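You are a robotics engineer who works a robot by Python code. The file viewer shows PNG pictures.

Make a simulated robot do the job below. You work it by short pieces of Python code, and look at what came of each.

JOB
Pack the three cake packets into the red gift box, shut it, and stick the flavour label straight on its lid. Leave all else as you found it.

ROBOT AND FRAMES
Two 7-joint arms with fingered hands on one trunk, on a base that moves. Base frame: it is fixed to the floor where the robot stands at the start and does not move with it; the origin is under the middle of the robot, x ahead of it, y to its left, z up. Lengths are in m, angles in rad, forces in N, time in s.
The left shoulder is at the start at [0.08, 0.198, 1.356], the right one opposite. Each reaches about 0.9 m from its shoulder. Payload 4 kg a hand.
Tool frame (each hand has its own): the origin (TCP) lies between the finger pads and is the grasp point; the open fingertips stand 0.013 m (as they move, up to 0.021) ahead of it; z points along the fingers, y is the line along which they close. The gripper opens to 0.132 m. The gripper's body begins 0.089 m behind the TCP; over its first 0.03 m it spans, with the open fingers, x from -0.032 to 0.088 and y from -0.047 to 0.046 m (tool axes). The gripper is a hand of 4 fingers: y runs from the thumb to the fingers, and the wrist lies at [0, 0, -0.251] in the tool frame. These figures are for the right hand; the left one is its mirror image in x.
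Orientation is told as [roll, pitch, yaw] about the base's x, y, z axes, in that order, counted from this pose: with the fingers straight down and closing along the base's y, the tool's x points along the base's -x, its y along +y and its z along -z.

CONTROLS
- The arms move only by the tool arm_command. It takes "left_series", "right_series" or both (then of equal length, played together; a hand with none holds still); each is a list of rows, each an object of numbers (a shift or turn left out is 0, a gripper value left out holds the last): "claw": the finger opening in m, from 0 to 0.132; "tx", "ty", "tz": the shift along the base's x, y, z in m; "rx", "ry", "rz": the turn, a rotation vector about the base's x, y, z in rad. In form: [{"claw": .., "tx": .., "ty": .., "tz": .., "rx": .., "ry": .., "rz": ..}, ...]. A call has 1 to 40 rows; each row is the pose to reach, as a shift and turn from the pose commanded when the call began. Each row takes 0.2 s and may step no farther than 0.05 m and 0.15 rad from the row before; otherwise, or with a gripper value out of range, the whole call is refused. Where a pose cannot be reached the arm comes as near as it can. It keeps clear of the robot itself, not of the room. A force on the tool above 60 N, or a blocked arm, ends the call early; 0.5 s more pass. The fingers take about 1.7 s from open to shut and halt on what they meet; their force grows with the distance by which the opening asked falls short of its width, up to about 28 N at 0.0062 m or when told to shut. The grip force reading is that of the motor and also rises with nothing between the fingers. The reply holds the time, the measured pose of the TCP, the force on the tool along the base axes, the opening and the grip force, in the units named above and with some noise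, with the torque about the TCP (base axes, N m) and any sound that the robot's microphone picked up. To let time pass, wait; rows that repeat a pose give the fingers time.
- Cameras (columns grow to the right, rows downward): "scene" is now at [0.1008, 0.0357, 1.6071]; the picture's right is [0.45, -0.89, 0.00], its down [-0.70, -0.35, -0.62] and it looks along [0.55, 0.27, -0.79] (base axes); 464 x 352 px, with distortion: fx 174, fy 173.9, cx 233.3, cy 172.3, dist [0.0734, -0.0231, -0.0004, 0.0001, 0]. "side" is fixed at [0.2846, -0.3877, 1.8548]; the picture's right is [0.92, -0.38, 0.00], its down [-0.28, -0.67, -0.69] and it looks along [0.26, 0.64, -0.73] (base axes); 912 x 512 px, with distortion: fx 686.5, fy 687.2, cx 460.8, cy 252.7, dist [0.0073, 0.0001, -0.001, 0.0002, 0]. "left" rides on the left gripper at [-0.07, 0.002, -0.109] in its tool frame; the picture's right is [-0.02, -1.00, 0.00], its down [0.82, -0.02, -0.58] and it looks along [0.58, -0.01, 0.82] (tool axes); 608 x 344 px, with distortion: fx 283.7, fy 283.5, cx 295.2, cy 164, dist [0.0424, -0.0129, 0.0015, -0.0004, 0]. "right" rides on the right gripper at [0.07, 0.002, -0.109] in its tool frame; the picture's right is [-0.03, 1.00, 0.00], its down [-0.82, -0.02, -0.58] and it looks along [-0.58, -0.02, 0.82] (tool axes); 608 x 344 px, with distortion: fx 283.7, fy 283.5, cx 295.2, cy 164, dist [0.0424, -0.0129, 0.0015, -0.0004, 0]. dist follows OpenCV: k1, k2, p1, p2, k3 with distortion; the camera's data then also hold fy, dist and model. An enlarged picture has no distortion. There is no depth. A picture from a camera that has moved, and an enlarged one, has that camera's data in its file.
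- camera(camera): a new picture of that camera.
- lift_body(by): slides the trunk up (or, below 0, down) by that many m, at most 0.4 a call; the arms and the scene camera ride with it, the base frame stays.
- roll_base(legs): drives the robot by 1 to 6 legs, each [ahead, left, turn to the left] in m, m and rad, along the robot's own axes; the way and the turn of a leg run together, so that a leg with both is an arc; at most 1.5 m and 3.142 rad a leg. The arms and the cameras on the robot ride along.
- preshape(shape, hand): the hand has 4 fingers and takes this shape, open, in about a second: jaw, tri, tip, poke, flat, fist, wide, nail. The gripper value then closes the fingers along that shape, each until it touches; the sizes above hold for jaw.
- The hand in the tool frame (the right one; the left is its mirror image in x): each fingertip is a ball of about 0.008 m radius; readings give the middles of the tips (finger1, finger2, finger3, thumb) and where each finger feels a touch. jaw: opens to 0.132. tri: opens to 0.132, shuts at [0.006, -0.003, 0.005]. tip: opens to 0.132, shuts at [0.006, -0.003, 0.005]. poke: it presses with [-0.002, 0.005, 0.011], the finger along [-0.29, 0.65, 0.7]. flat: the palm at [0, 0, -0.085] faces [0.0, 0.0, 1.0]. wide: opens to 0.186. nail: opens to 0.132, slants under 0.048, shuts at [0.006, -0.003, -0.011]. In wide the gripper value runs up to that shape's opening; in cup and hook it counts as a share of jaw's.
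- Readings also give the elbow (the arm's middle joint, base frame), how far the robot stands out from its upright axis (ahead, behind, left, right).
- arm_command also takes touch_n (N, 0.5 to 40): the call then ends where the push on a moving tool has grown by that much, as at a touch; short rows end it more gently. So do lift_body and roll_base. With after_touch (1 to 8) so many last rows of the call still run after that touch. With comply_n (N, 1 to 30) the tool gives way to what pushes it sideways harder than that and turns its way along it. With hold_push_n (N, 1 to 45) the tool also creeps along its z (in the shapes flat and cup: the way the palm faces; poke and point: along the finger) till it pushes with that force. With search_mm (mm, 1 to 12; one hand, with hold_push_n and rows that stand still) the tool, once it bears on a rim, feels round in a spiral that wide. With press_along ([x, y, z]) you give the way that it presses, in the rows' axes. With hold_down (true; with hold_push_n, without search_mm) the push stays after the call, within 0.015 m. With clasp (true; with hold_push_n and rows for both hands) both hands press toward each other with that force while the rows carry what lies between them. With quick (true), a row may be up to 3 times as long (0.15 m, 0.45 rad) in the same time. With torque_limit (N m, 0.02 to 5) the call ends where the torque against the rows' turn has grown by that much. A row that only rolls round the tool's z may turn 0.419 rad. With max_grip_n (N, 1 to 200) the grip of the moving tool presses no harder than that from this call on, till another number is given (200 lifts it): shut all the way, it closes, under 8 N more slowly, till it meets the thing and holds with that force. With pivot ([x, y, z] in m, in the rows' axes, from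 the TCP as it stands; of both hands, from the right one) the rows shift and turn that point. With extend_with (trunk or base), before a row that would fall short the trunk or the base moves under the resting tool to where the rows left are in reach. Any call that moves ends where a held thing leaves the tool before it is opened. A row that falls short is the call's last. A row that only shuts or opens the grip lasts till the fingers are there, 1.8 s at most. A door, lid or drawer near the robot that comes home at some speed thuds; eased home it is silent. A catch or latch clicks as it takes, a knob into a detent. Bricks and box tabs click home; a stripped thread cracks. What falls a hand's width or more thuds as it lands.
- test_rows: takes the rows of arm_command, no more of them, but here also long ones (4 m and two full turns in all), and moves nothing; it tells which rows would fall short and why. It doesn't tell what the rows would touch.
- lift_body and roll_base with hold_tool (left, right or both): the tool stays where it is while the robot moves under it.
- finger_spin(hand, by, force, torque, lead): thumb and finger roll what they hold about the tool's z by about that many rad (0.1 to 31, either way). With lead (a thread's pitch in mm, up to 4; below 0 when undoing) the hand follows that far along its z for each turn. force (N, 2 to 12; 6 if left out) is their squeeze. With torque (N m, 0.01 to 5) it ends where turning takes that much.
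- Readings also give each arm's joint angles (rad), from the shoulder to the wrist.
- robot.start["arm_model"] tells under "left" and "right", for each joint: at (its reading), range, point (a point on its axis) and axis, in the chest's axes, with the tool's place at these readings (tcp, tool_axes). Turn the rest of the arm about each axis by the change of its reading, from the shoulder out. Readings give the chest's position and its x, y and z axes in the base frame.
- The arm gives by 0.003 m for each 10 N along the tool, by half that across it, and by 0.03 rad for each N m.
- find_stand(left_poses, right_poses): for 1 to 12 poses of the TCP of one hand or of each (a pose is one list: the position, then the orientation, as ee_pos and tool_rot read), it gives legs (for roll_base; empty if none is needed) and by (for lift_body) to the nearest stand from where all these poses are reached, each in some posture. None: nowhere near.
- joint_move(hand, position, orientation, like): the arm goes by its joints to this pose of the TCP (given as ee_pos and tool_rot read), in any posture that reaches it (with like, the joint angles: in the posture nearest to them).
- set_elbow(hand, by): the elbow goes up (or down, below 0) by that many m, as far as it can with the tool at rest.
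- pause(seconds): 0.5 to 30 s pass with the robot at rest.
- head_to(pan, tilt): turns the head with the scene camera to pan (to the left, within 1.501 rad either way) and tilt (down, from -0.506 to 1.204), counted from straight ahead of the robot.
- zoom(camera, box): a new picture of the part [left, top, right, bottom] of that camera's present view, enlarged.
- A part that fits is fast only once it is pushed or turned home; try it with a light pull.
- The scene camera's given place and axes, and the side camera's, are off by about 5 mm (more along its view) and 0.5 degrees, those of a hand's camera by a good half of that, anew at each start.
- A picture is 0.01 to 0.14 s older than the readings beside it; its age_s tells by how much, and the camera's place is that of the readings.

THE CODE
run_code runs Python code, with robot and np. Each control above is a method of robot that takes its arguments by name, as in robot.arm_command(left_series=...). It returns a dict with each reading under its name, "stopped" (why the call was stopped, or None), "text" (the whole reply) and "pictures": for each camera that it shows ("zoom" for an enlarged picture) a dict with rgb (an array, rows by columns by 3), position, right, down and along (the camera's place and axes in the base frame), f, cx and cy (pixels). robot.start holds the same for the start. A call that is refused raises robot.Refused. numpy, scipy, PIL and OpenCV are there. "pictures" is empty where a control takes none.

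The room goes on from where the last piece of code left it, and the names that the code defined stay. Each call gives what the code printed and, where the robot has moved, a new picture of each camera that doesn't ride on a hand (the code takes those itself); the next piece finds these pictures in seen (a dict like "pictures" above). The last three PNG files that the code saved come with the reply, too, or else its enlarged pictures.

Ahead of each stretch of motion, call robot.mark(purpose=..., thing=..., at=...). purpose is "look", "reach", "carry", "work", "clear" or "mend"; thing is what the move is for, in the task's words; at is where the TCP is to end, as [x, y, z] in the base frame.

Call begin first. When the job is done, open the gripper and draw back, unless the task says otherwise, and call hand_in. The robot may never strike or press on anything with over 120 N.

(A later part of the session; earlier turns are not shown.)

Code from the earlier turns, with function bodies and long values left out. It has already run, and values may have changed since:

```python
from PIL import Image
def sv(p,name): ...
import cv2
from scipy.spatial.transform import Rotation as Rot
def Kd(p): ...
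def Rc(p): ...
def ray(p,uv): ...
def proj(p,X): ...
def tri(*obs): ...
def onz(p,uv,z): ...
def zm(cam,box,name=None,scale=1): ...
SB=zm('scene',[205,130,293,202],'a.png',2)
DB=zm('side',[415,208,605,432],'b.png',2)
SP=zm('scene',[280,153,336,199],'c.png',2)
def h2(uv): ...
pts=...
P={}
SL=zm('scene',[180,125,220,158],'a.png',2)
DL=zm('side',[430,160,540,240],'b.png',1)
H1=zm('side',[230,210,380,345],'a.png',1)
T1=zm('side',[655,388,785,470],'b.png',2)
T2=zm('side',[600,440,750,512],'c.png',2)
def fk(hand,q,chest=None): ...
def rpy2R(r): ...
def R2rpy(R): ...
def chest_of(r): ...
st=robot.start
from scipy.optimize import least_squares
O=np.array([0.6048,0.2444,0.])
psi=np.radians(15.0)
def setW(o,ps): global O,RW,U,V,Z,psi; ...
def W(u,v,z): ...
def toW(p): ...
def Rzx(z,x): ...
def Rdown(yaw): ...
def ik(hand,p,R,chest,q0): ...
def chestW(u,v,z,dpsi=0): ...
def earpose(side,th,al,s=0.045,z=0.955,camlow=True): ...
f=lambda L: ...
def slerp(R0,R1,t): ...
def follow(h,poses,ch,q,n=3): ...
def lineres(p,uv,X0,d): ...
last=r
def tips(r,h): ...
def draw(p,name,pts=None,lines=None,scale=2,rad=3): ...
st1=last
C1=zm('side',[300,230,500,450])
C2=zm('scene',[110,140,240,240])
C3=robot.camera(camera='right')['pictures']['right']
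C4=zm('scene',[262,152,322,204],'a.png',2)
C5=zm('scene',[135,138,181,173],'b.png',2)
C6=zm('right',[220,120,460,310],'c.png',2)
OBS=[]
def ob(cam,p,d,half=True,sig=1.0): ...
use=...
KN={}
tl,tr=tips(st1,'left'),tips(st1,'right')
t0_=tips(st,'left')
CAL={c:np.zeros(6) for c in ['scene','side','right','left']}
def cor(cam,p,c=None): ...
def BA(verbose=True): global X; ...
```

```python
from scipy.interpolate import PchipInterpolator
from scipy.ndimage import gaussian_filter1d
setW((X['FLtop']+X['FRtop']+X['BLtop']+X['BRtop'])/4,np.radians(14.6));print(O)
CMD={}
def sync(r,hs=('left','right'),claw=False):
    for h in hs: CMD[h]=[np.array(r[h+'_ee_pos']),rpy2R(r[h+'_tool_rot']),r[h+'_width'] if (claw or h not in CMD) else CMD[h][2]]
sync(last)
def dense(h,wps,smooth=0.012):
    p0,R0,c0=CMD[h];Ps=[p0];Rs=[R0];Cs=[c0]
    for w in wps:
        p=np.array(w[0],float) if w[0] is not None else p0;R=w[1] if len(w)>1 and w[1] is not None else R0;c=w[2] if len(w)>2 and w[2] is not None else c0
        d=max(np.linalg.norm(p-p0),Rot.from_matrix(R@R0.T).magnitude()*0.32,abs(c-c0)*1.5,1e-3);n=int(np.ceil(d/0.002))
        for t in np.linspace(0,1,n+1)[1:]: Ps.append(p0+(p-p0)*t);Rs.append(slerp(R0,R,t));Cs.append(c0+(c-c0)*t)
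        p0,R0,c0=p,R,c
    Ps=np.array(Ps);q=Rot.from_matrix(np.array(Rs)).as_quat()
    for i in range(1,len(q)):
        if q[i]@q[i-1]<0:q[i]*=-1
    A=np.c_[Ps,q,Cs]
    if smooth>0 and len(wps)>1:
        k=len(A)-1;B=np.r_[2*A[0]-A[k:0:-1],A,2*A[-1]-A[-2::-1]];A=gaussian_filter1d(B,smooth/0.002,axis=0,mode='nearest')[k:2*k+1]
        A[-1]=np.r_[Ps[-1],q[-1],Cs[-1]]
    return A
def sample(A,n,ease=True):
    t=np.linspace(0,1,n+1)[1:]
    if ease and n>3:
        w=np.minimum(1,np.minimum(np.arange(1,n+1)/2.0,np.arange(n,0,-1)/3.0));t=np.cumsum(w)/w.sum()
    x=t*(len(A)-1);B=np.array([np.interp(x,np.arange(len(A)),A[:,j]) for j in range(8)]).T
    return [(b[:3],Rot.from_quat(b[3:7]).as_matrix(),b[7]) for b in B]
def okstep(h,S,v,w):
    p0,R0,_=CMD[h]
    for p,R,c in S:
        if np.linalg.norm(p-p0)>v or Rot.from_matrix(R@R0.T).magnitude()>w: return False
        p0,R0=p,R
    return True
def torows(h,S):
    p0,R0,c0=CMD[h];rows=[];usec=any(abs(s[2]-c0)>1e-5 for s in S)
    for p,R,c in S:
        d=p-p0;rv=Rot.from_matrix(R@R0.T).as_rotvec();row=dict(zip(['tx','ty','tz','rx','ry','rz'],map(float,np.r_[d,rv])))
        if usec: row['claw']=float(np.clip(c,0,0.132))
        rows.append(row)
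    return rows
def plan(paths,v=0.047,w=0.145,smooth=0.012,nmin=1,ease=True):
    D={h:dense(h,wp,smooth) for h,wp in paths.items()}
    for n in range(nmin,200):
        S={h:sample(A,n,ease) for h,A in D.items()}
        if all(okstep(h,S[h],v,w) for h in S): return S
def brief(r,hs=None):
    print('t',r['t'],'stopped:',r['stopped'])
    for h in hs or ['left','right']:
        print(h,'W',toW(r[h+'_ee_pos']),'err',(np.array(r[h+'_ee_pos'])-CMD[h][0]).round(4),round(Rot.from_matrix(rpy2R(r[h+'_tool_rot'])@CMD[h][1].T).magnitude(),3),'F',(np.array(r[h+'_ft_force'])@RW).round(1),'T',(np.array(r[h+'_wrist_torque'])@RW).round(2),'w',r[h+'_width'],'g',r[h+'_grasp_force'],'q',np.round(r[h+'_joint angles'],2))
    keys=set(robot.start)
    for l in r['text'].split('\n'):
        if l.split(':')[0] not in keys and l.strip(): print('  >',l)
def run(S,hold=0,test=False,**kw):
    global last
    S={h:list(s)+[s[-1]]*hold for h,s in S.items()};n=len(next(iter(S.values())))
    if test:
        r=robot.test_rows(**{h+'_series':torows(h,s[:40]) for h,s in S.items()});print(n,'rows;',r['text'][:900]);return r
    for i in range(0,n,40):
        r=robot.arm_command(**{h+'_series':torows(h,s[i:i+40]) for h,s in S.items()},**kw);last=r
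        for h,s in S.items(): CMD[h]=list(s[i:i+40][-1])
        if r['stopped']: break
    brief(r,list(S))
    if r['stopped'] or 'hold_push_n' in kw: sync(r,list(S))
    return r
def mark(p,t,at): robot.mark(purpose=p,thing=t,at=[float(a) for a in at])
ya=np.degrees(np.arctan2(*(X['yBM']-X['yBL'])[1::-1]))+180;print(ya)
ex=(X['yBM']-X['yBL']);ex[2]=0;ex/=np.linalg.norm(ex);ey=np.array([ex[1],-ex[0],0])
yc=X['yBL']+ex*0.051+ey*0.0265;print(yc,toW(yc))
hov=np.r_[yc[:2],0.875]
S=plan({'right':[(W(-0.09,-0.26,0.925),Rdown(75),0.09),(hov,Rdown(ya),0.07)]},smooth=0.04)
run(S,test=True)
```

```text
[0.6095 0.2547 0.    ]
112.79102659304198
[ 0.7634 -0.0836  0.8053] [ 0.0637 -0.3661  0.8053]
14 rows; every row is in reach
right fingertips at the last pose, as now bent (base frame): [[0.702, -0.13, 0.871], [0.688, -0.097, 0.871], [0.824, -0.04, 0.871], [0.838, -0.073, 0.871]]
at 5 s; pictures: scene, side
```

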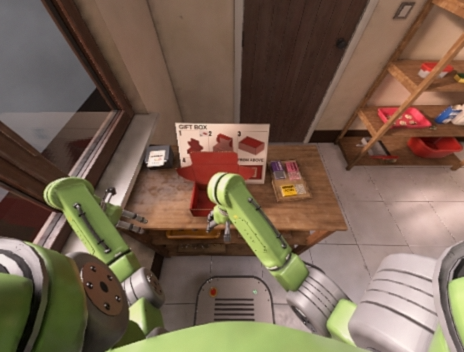

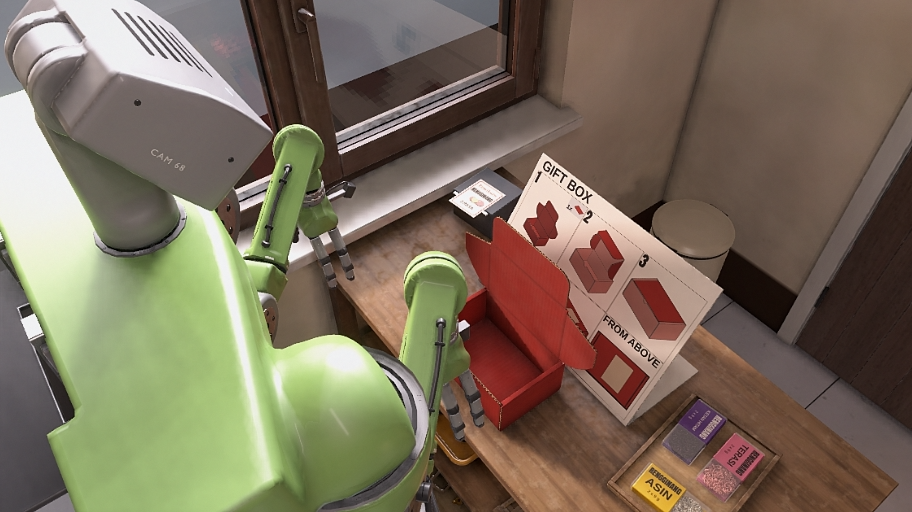

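```python
mark('reach','cake packet (yellow)',np.r_[yc[:2],0.80])
r=run(S);st2=r
C7=robot.camera(camera='right')['pictures']['right']
draw(cor('right',C7),'a.png',np.r_[tips(r,'right'),np.array(list(X.values()))],scale=3)
C8=zm('side',[600,380,800,512]);draw(cor('side',C8),'b.png',np.r_[tips(r,'right'),np.array(list(X.values()))])
```

```text
t 8.1 stopped: None
right W [ 0.0627 -0.3673  0.8755] err [-0.0007 -0.0013  0.0005] 0.005 F [-0.3  0.3  0.7] T [-0.01  0.01  0.  ] w 0.0657 g 0.1 q [ 0.19 -0.04  1.18  0.64  2.35  2.24 -1.13]
  > right joints allow a turn about the tool's z of: [4.538, -1.92]
at 8 s; pictures: scene, side, a.png, b.png
```

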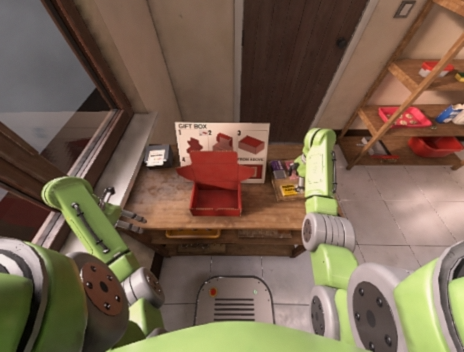

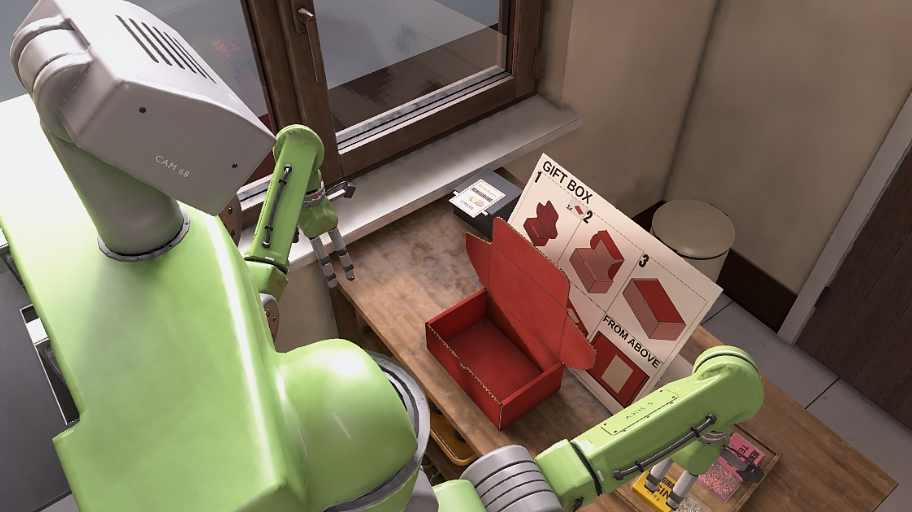

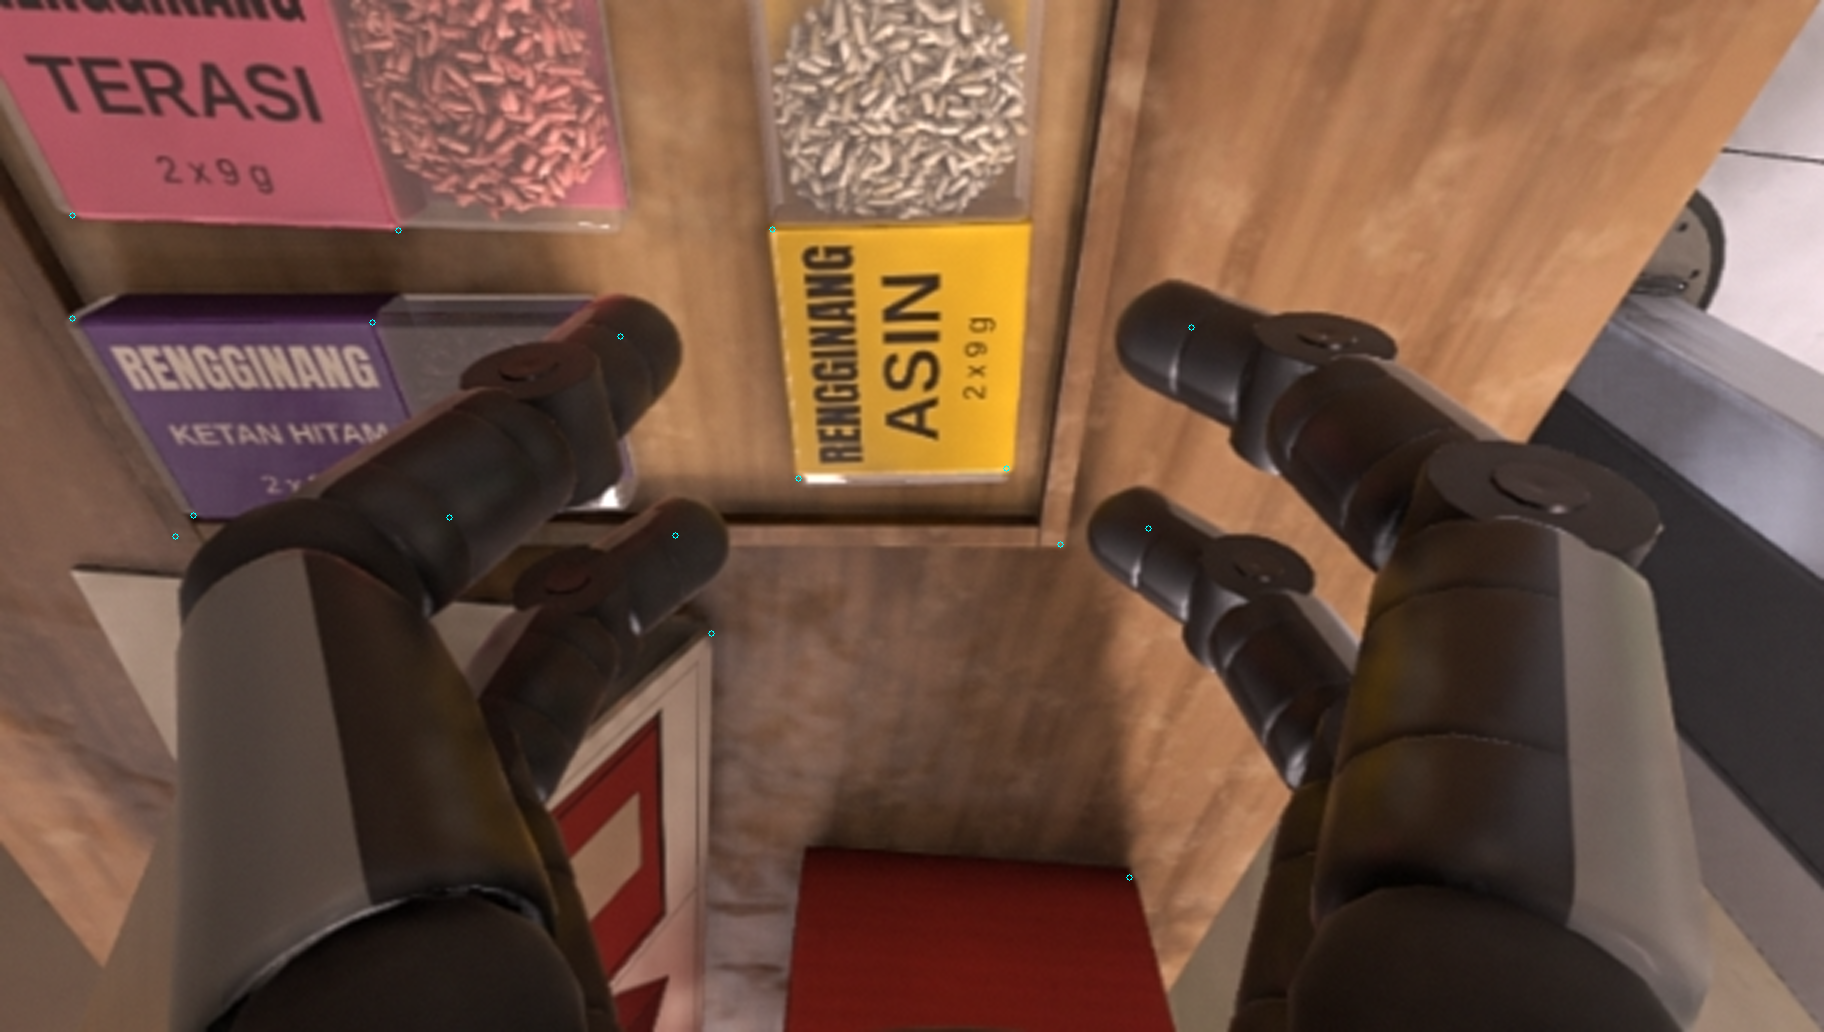

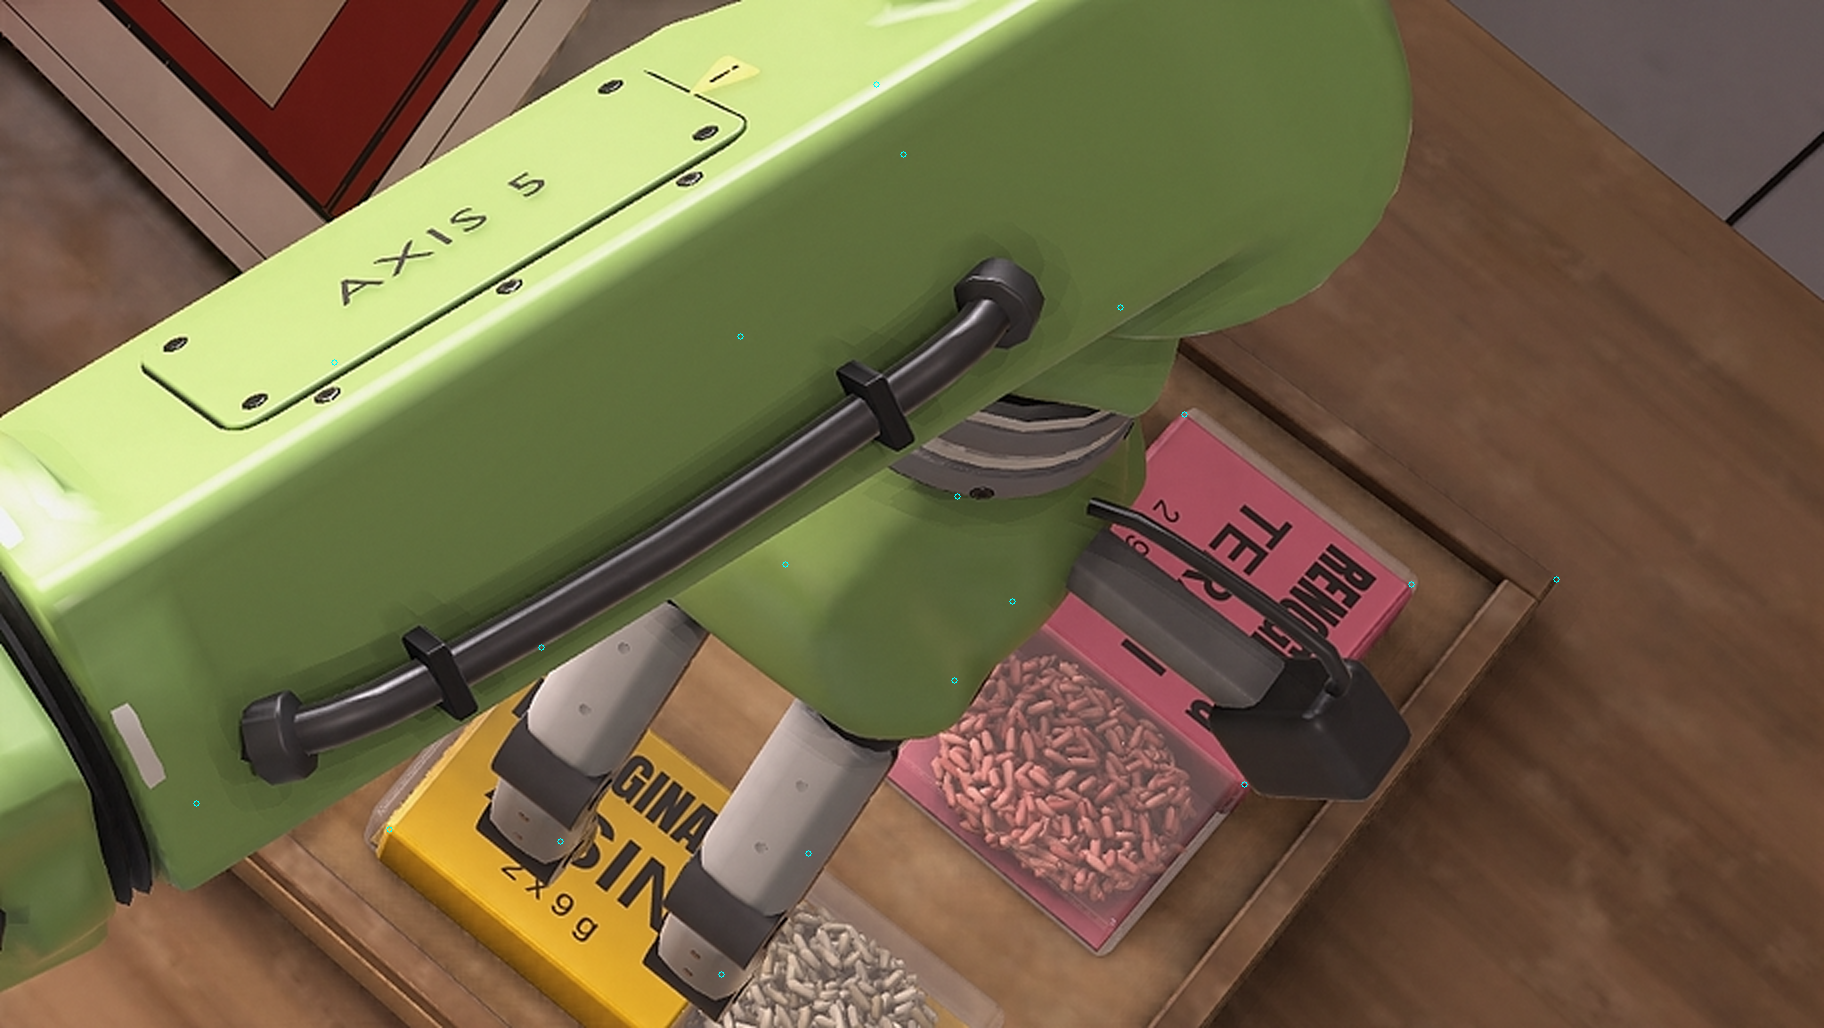

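```python
def h3(uv): return ((uv[0]+.5)/3-.5,(uv[1]+.5)/3-.5)
def ontool(cam,p,r,uv,x):
    o,v=ray(cor(cam,p),uv);R=rpy2R(r[cam+'_tool_rot']);o=(o-r[cam+'_ee_pos'])@R;v=v@R;return o+v*(x-o[0])/v[0]
print(st2['right_fingertips'])
for n,uv,x in [('dip',(1325,335),.027),('pip',(1540,487),.028),('pipout',(1662,528),.028),('dipout',(1396,345),.027),('dipT',(530,367),.027),('dipfar',(1258,565),-.009),('dipfarT',(570,577),-.009)]: print(n,ontool('right',C7,st2,h3(uv),x))
for n,uv,x in [('dip',(995,232),.027),('pip',(1057,332),.028),('pipout',(1138,358),.028)]: print('open',n,ontool('right',C3,st1,h2(uv),x))
def ob3(cam,p,d,sig=0.7):
    for k,uv in d.items(): OBS.append((cam,p,k,np.array(h3(uv)),sig))
ob3('right',C7,dict(piBL=(74,215),piML=(398,227),puBR=(80,320),puMR=(376,323),yBM=(773,228),yBL=(797,476),yFL=(1009,468),trayFL=(1064,546),cardR=(711,635)))
BA()
```

```text
[[0.018, 0.0406, 0.0052], [-0.0181, 0.0399, 0.0047], [-0.0184, -0.0402, 0.0055], [0.0185, -0.042, 0.0055]]
dip [ 0.027   0.0477 -0.0172]
pip [ 0.028   0.0517 -0.0495]
pipout [ 0.028   0.0574 -0.0552]
dipout [ 0.027   0.0543 -0.0203]
dipT [ 0.027  -0.0438 -0.021 ]
dipfar [-0.009   0.0487 -0.0159]
dipfarT [-0.009  -0.0494 -0.0159]
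open dip [ 0.027   0.0673 -0.0188]
open pip [ 0.028   0.0574 -0.0491]
open pipout [ 0.028   0.0631 -0.0545]
res scene piBR [0.6 2.4]
{'scene': array([-0.002 , -0.0032, -0.0025, -0.0033, -0.0064, -0.0014]), 'side': array([-0.0014, -0.0022, -0.0002, -0.0014,  0.0016,  0.0081]), 'right': array([-0.0029, -0.0021, -0.0009, -0.0021,  0.0002, -0.    ]), 'left': array([ 0., -0.,  0.,  0.,  0.,  0.])}
BLin_bot [0.649  0.3694 0.7844] [0.0671 0.101  0.7844]
BLtop [0.6484 0.377  0.8622] [0.0685 0.1086 0.8622]
BRtop [0.7039 0.1665 0.8641] [ 0.0692 -0.1091  0.8641]
FLbot [0.5163 0.3432 0.7799] [-0.0679  0.1091  0.7799]
FLtop [0.5154 0.3425 0.8649] [-0.0689  0.1087  0.8649]
FRbot [0.5701 0.1329 0.7831] [-0.0688 -0.108   0.7831]
FRtop [0.5696 0.1321 0.8647] [-0.0695 -0.1086  0.8647]
barR [0.7443 0.5745 0.8494] [0.2111 0.2755 0.8494]
cardR [0.7722 0.0553 0.7862] [ 0.1073 -0.234   0.7862]
earL2 [0.634  0.4356 0.9217] [0.0693 0.1689 0.9217]
earLtip [0.6338 0.4342 0.9659] [0.0688 0.1676 0.9659]
earR2 [0.7182 0.1084 0.9221] [ 0.0684 -0.1689  0.9221]
earRtip [0.7194 0.1098 0.964 ] [ 0.0699 -0.1679  0.964 ]
hingeR [0.7006 0.178  0.8627] [ 0.0688 -0.0972  0.8627]
labBL [0.7764 0.6829 0.849 ] [0.2695 0.3723 0.849 ]
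labBR [0.8037 0.6103 0.8504] [0.2776 0.2952 0.8504]
labFL [0.6827 0.645  0.8492] [0.1692 0.3592 0.8492]
labFR [0.7107 0.5729 0.8501] [0.1782 0.2824 0.8501]
lidL [0.6523 0.3657 0.9976] [0.0695 0.0966 0.9976]
lidR [0.7    0.1791 0.9994] [ 0.0685 -0.096   0.9994]
notchL [0.541  0.2484 0.8618] [-0.0679  0.0112  0.8618]
notchR [0.5458 0.2264 0.8624] [-0.0688 -0.0113  0.8624]
piBL [ 0.9265 -0.0345  0.8043] [ 0.2339 -0.3598  0.8043]
piBR [ 0.9458 -0.0852  0.8035] [ 0.2398 -0.4137  0.8035]
piML [ 0.8658 -0.0561  0.8039] [ 0.1697 -0.3653  0.8039]
piMR [ 0.8852 -0.1073  0.8025] [ 0.1756 -0.4198  0.8025]
puBL [0.9096 0.0426 0.8038] [ 0.237  -0.2809  0.8038]
puBR [ 0.93   -0.0076  0.8031] [ 0.2441 -0.3346  0.8031]
puML [0.8485 0.0181 0.8054] [ 0.1717 -0.2892  0.8054]
puMR [ 0.8695 -0.0312  0.8037] [ 0.1796 -0.3422  0.8037]
trayBL [0.9223 0.0652 0.7918] [ 0.255  -0.2623  0.7918]
trayBR [ 0.9808 -0.0936  0.794 ] [ 0.2715 -0.4306  0.794 ]
trayFL [ 0.6878 -0.0236  0.7933] [ 0.0056 -0.2891  0.7933]
yBL [ 0.7683 -0.0264  0.8044] [ 0.0828 -0.312   0.8044]
yBM [ 0.7928 -0.0855  0.8047] [ 0.0916 -0.3754  0.8047]
yFL [ 0.7181 -0.0471  0.8021] [ 0.029  -0.3194  0.8021]
at 8 s; pictures: none, as the robot has not moved
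```

```python
q7=cor('right',C7)
for n,uv,z in [('pink far',(52,200),.803),('pink near',(622,229),.803),('y near side',(1030,224),.804),('y far side',(773,228),.804),('y far2',(797,476),.804),('y near2',(1009,470),.804),('rim in',(1076,290),.793),('rim in2',(1041,520),.793),('rim out',(1108,290),.793)]:
    print(n,toW(onz(q7,h3(uv),z)))
a,b,c,d=[onz(q7,h3(uv),.804) for uv in [(773,228),(1030,224),(797,476),(1009,470)]]
ex=(a+b-c-d);ex[2]=0;ex/=np.linalg.norm(ex);ey=np.array([ex[1],-ex[0],0]);ya=np.degrees(np.arctan2(ex[1],ex[0]))+180
yc=(c+d)/2+ex*0.052;print(ya,toW(yc),np.linalg.norm(a-b))
g=np.r_[(yc-ey*0.003)[:2],0.806]
mark('reach','cake packet (yellow)',g)
r=run(plan({'right':[(g,Rdown(ya))]},v=0.03))
C9=robot.camera(camera='right')['pictures']['right'];draw(C9,'a.png')
```

```text
pink far [ 0.2383 -0.3618  0.803 ]
pink near [ 0.1237 -0.3706  0.803 ]
y near side [ 0.0377 -0.3825  0.804 ]
y far side [ 0.0917 -0.3752  0.804 ]
y far2 [ 0.0829 -0.3118  0.804 ]
y near2 [ 0.0292 -0.3201  0.804 ]
rim in [ 0.0213 -0.3652  0.793 ]
rim in2 [ 0.014  -0.2973  0.793 ]
rim out [ 0.0138 -0.3661  0.793 ]
112.3728558940255 [ 0.0631 -0.3675  0.804 ] 0.05451110212849757
t 9.0 stopped: None
right W [ 0.0656 -0.3684  0.8091] err [-0.0002 -0.0014  0.0031] 0.004 F [ 0.3 -2.   5.4] T [-0.09  0.22  0.07] w 0.0693 g 0.0 q [ 0.19  0.02  0.97  0.66  2.46  2.03 -1.  ]
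  > right_touch: [[0.0171, 0.0438, 0.0139], [-0.0181, 0.0445, 0.0137], -, -]
  > right joints allow a turn about the tool's z of: [4.014, -2.094]
at 9 s; pictures: scene, side, a.png
```

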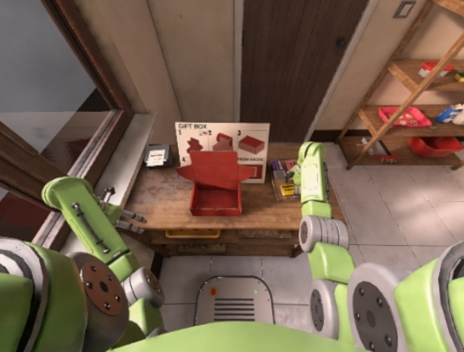

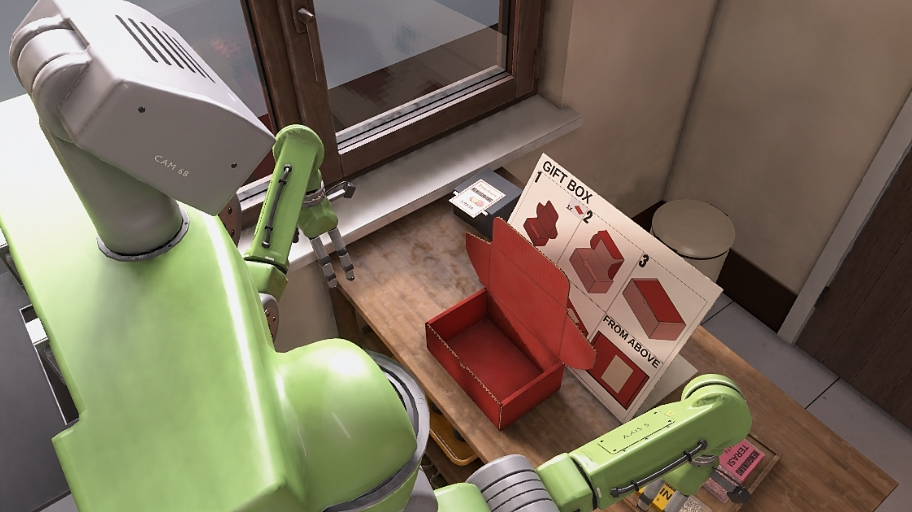

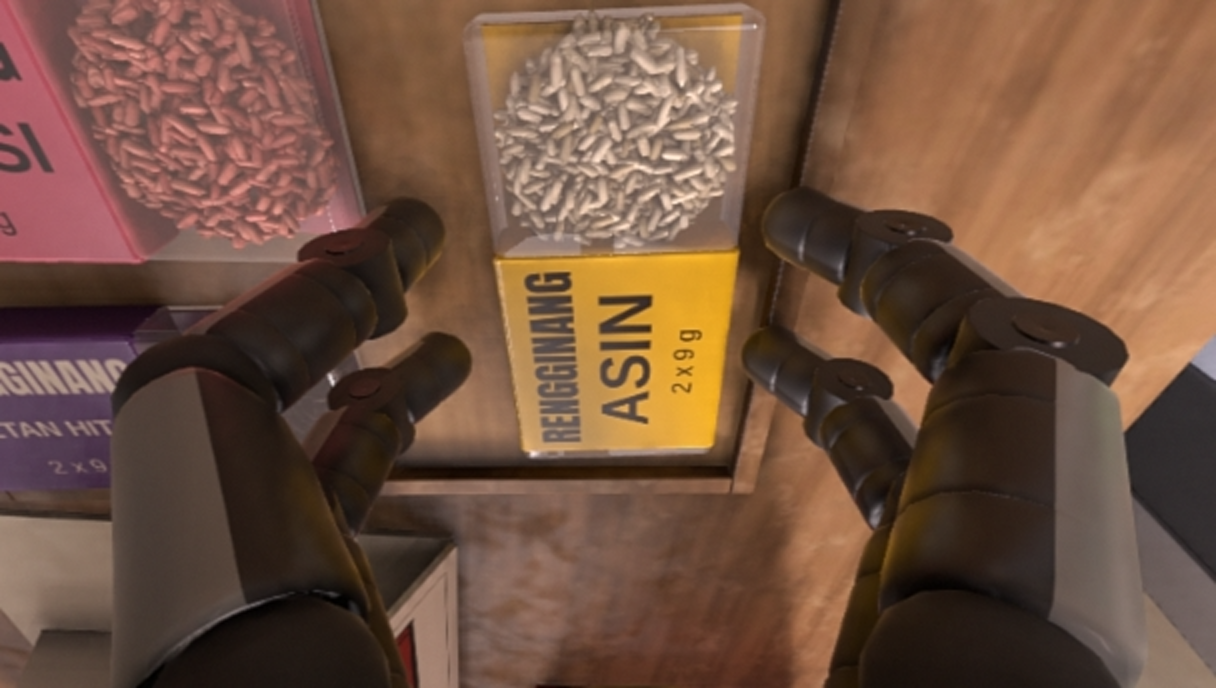

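```python
p,R,c=CMD['right']
mark('reach','cake packet (yellow)',p)
S={'right':[(p+Z*0.003,R,0.061),(p+Z*0.002,R,0.061),(p-Z*0.001,R,0.061),(p-Z*0.001,R,0.0)]}
r=run(S,max_grip_n=5)
C9=robot.camera(camera='right')['pictures']['right'];draw(C9,'a.png')
```

```text
t 11.6 stopped: None
right W [ 0.0652 -0.3684  0.8062] err [-0.0006 -0.0015  0.0012] 0.004 F [-1.   0.3  0. ] T [0.01 0.02 0.02] w 0.052 g 4.7 q [ 0.19  0.01  0.97  0.67  2.47  2.02 -1.  ]
  > right_touch: [[0.0186, 0.0281, 0.0051], [-0.0177, 0.0275, 0.0055], [-0.0186, -0.0271, 0.0045], [0.0182, -0.0282, 0.0048]]
  > right joints allow a turn about the tool's z of: [4.014, -2.094]
at 12 s; pictures: scene, side, a.png
```

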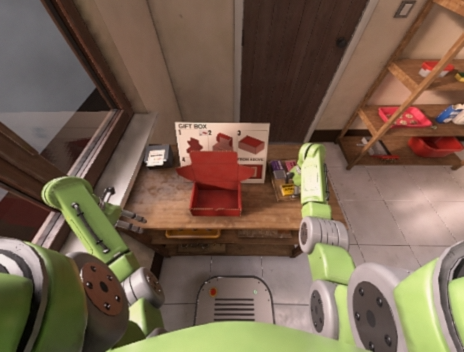

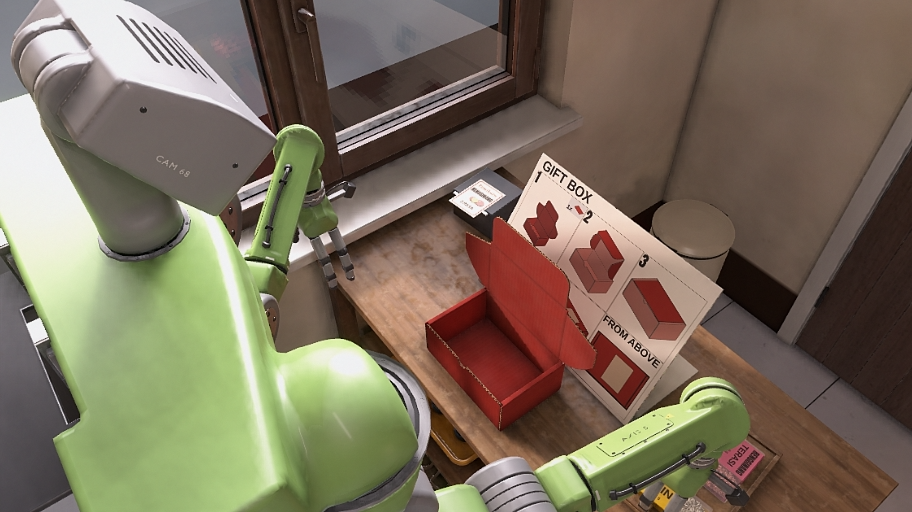

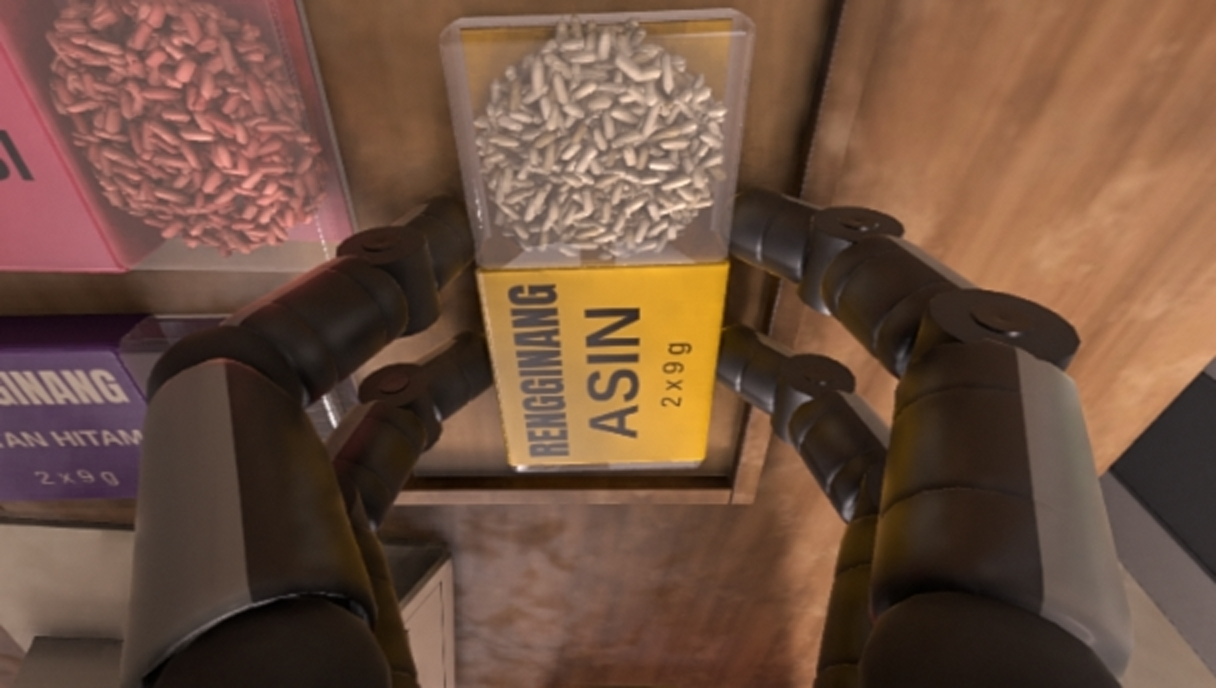

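```python
for n,uv,z in [('end',(598,14),.806),('end2',(608,468),.806),('dummy',(610,264),.806)]:
    Pp=onz(cor('right',C9),h2(uv),z);print(n,(Pp-last['right_ee_pos'])@rpy2R(last['right_tool_rot']))
for n,uv,x in [('pip',(995,316),.028),('pipout',(1080,342),.028)]: print(n,ontool('right',C9,last,h2(uv),x))
p,R,c=CMD['right'];Rb=Rdown(np.degrees(psi)+90)
mark('carry','cake packet (yellow)',W(0,0,0.806))
S=plan({'right':[(p+Z*0.05,R),(W(-0.02,-0.27,0.91),Rb),(W(-0.02,-0.08,0.915),Rb),(W(-0.002,0,0.895),Rb)]},v=0.04,smooth=0.02)
r=run(S)
C10=robot.camera(camera='right')['pictures']['right']
BOXL=[[W(-.069,-.1087,.8645),W(-.069,.1087,.8645),W(.069,.1087,.8645),W(.069,-.1087,.8645),W(-.069,-.1087,.8645)],[W(-.066,-.098,.785),W(-.066,.098,.785),W(.066,.098,.785),W(.066,-.098,.785),W(-.066,-.098,.785)]]
draw(cor('right',C10),'a.png',lines=BOXL)
C11=zm('side',[400,200,620,440]);draw(cor('side',C11),'b.png',tips(r,'right'),lines=BOXL[:1])
```

```text
end [ 0.0599 -0.0009 -0.    ]
end2 [-0.0522 -0.0002  0.0004]
dummy [0.013  0.0008 0.0001]
pip [ 0.028   0.0508 -0.0437]
pipout [ 0.028   0.0576 -0.0496]
t 15.5 stopped: None
right W [-0.0024 -0.0009  0.8956] err [-0.0001 -0.001   0.0006] 0.006 F [ 0.7 -0.4 -0.3] T [-0.02 -0.01 -0.02] w 0.052 g 4.5 q [-0.62  0.08  1.01  0.78  2.23  2.4  -0.29]
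  > right_touch: [[0.0186, 0.0279, 0.005], [-0.0176, 0.0274, 0.0046], [-0.0178, -0.0286, 0.0049], [0.0178, -0.0284, 0.005]]
  > right joints allow a turn about the tool's z of: [3.665, -2.967]
at 15 s; pictures: scene, side, a.png, b.png
```

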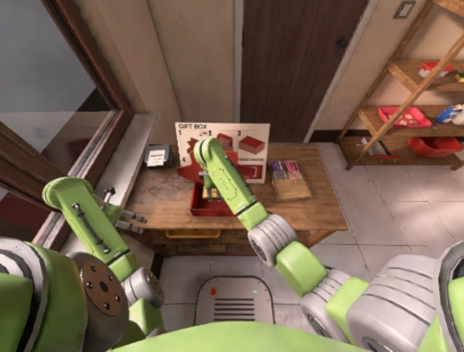

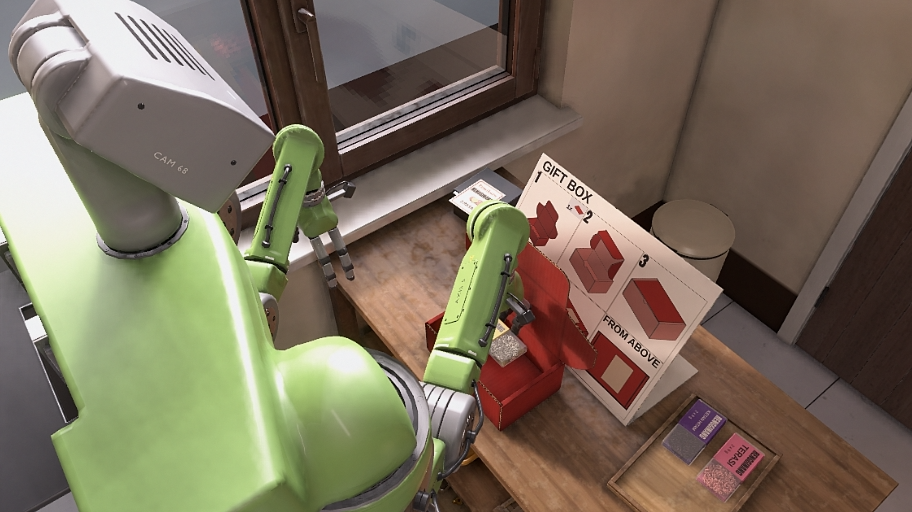

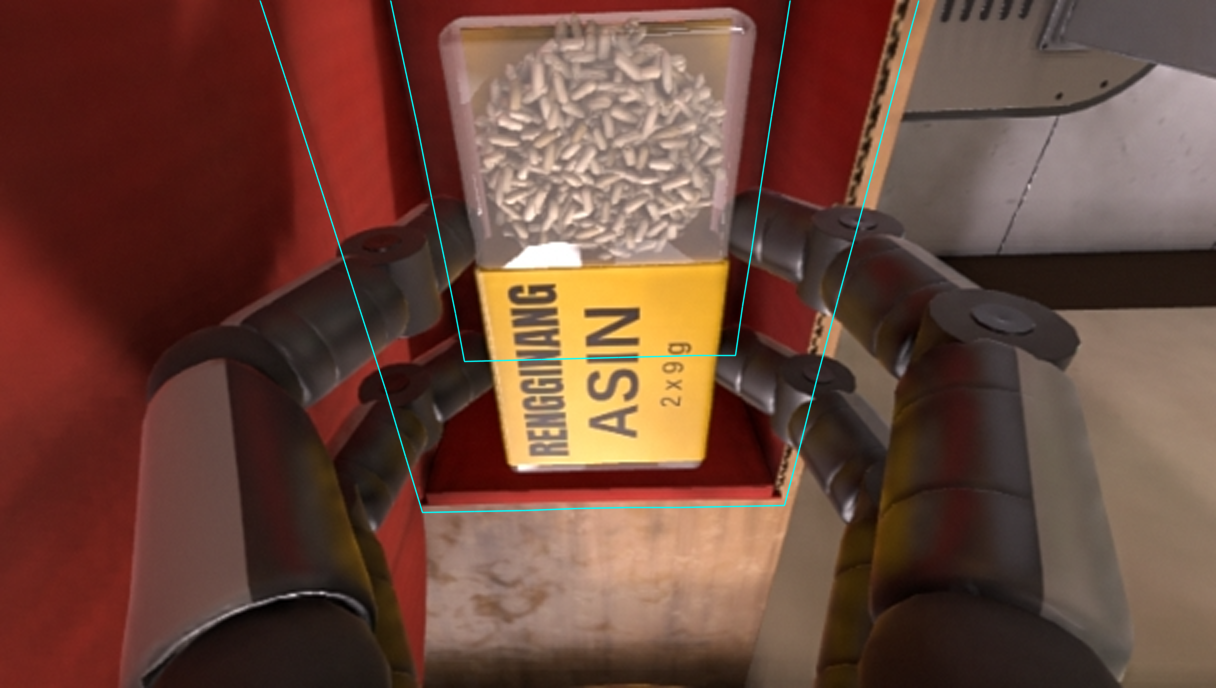

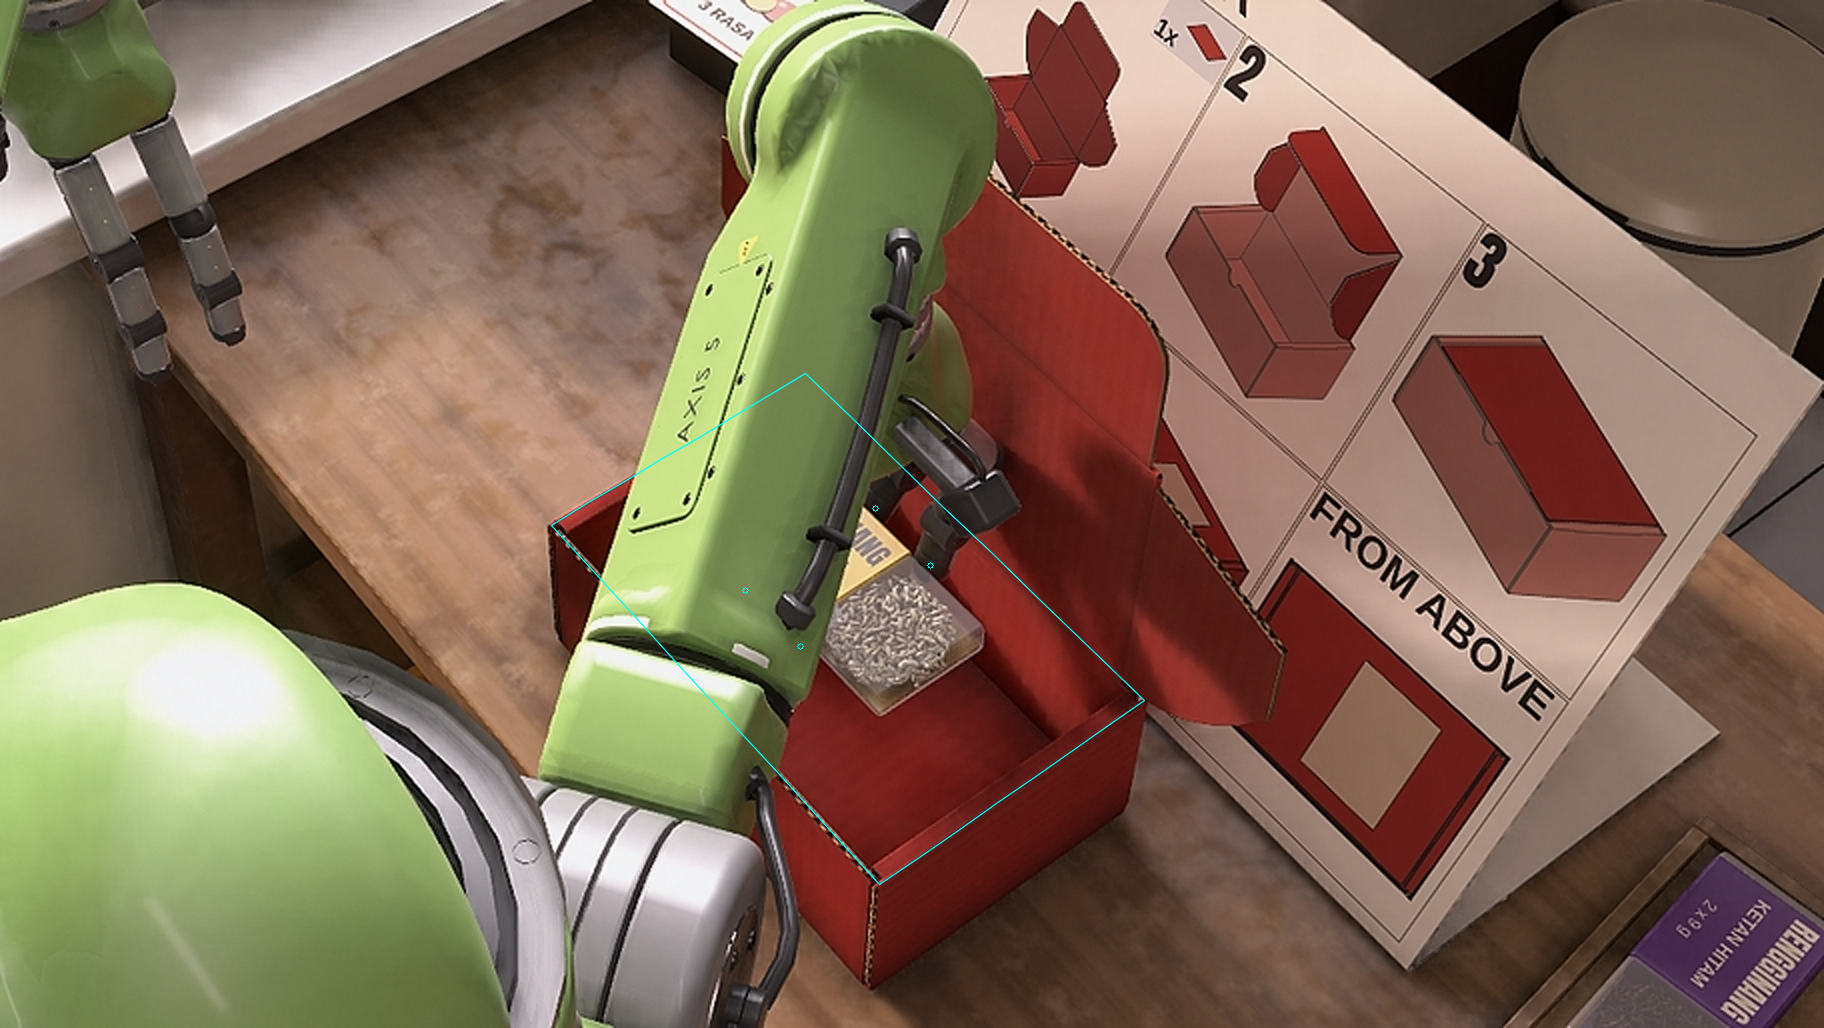

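```python
mark('carry','cake packet (yellow)',W(0,0.004,0.805))
r=run(plan({'right':[(W(0,0.004,0.813),Rb)]},v=0.03))
r=run(plan({'right':[(W(0,0.004,0.802),Rb)]},v=0.004,ease=False),touch_n=1.5)
C10=robot.camera(camera='right')['pictures']['right'];draw(cor('right',C10),'a.png',lines=BOXL)
```

```text
t 16.7 stopped: None
right W [0.0003 0.0019 0.8142] err [ 0.0009 -0.002   0.0012] 0.006 F [ 0.2  0.  -0.5] T [ 0.04 -0.01 -0.02] w 0.052 g 5.9 q [-0.62  0.15  0.74  0.81  2.42  2.11 -0.1 ]
  > right_touch: [[0.0183, 0.0279, 0.0054], [-0.0177, 0.0278, 0.0054], [-0.0183, -0.0279, 0.0052], [0.0188, -0.0288, 0.0044]]
  > right joints allow a turn about the tool's z of: [3.142, -2.967]
t 17.6 stopped: None
right W [0.0003 0.0027 0.803 ] err [ 0.0007 -0.0012  0.001 ] 0.006 F [ 0.2  0.3 -0.1] T [ 0.03  0.03 -0.02] w 0.052 g 5.6 q [-0.62  0.16  0.71  0.81  2.44  2.07 -0.08]
  > right_touch: [[0.0183, 0.0274, 0.0048], [-0.0183, 0.0279, 0.0054], [-0.0179, -0.0277, 0.005], [0.0179, -0.0279, 0.0049]]
  > right joints allow a turn about the tool's z of: [3.142, -2.967]
at 18 s; pictures: scene, side, a.png
```

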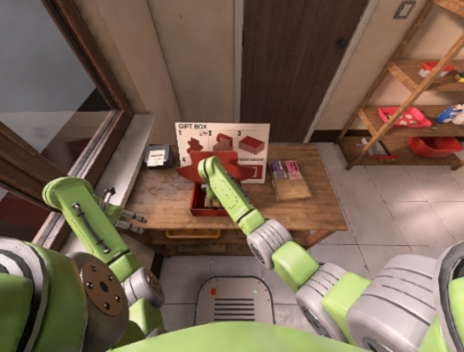

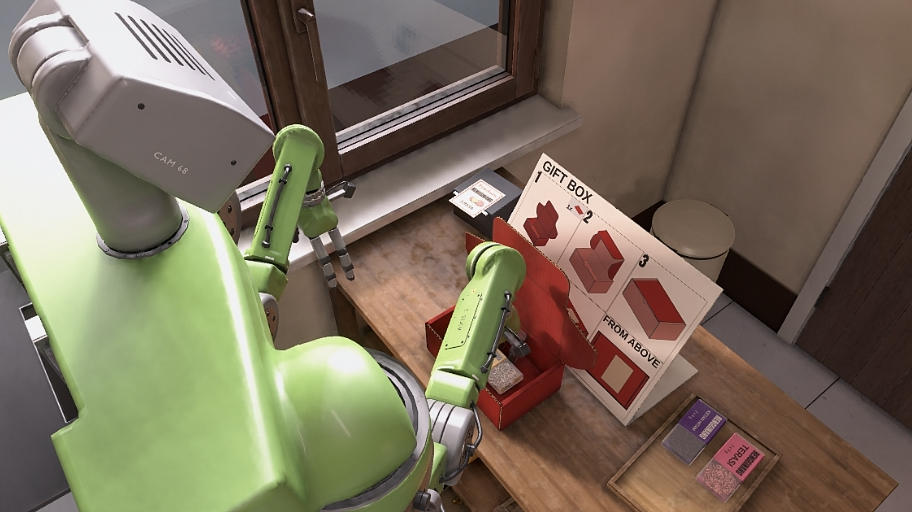

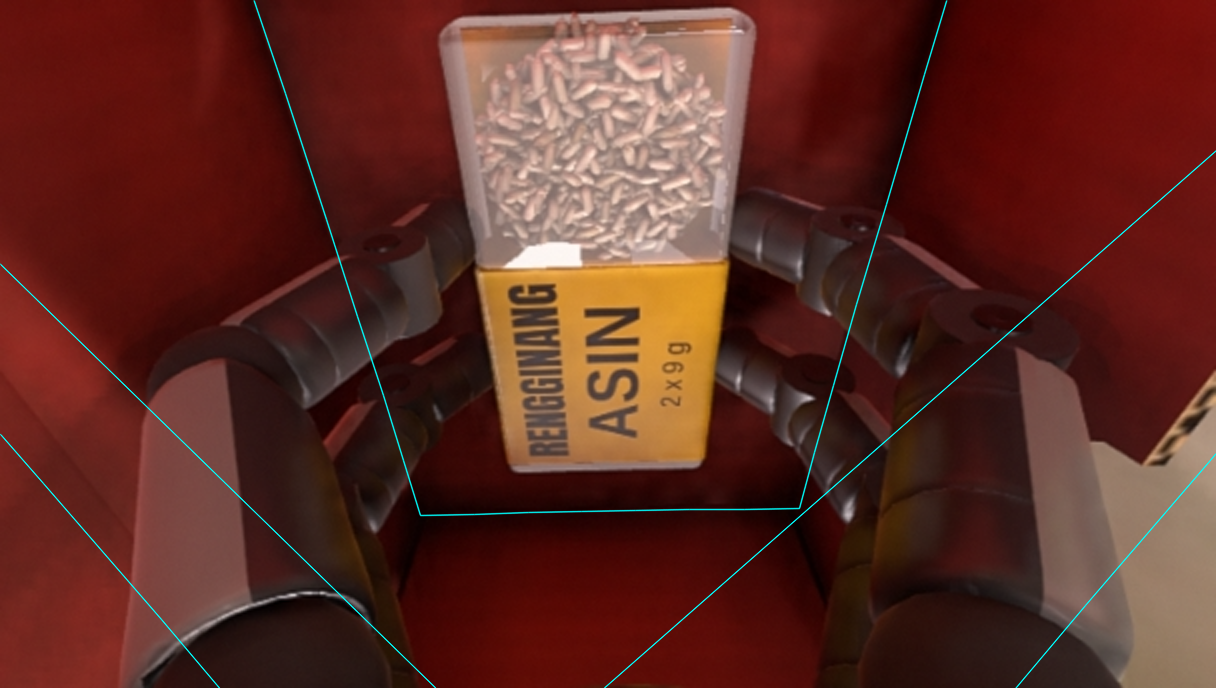

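```python
r=run(plan({'right':[(W(0,0.004,0.797),Rb)]},v=0.002,ease=False),touch_n=1.5)
zrel=r['right_ee_pos'][2]
ex=(X['piBL']-X['piML'])+(X['piBR']-X['piMR']);ex[2]=0;ex/=np.linalg.norm(ex);pya=np.degrees(np.arctan2(ex[1],ex[0]))
pc=(X['piBL']+X['piBR'])/2-ex*0.053;print(pya,toW(pc))
```

```text
t 18.7 stopped: None
right W [-0.0006  0.0019  0.7973] err [-0.     -0.0022  0.0003] 0.006 F [ 0.1 -0.   0.8] T [0.07 0.02 0.  ] w 0.052 g 4.8 q [-0.62  0.16  0.7   0.81  2.45  2.05 -0.07]
  > right_touch: [[0.0183, 0.0285, 0.0064], [-0.0195, 0.028, 0.0054], [-0.0185, -0.0283, 0.0056], [0.018, -0.0283, 0.0051]]
  > right joints allow a turn about the tool's z of: [3.142, -2.967]
19.811868418512546 [ 0.1841 -0.3916  0.8039]
at 19 s; pictures: scene, side
```

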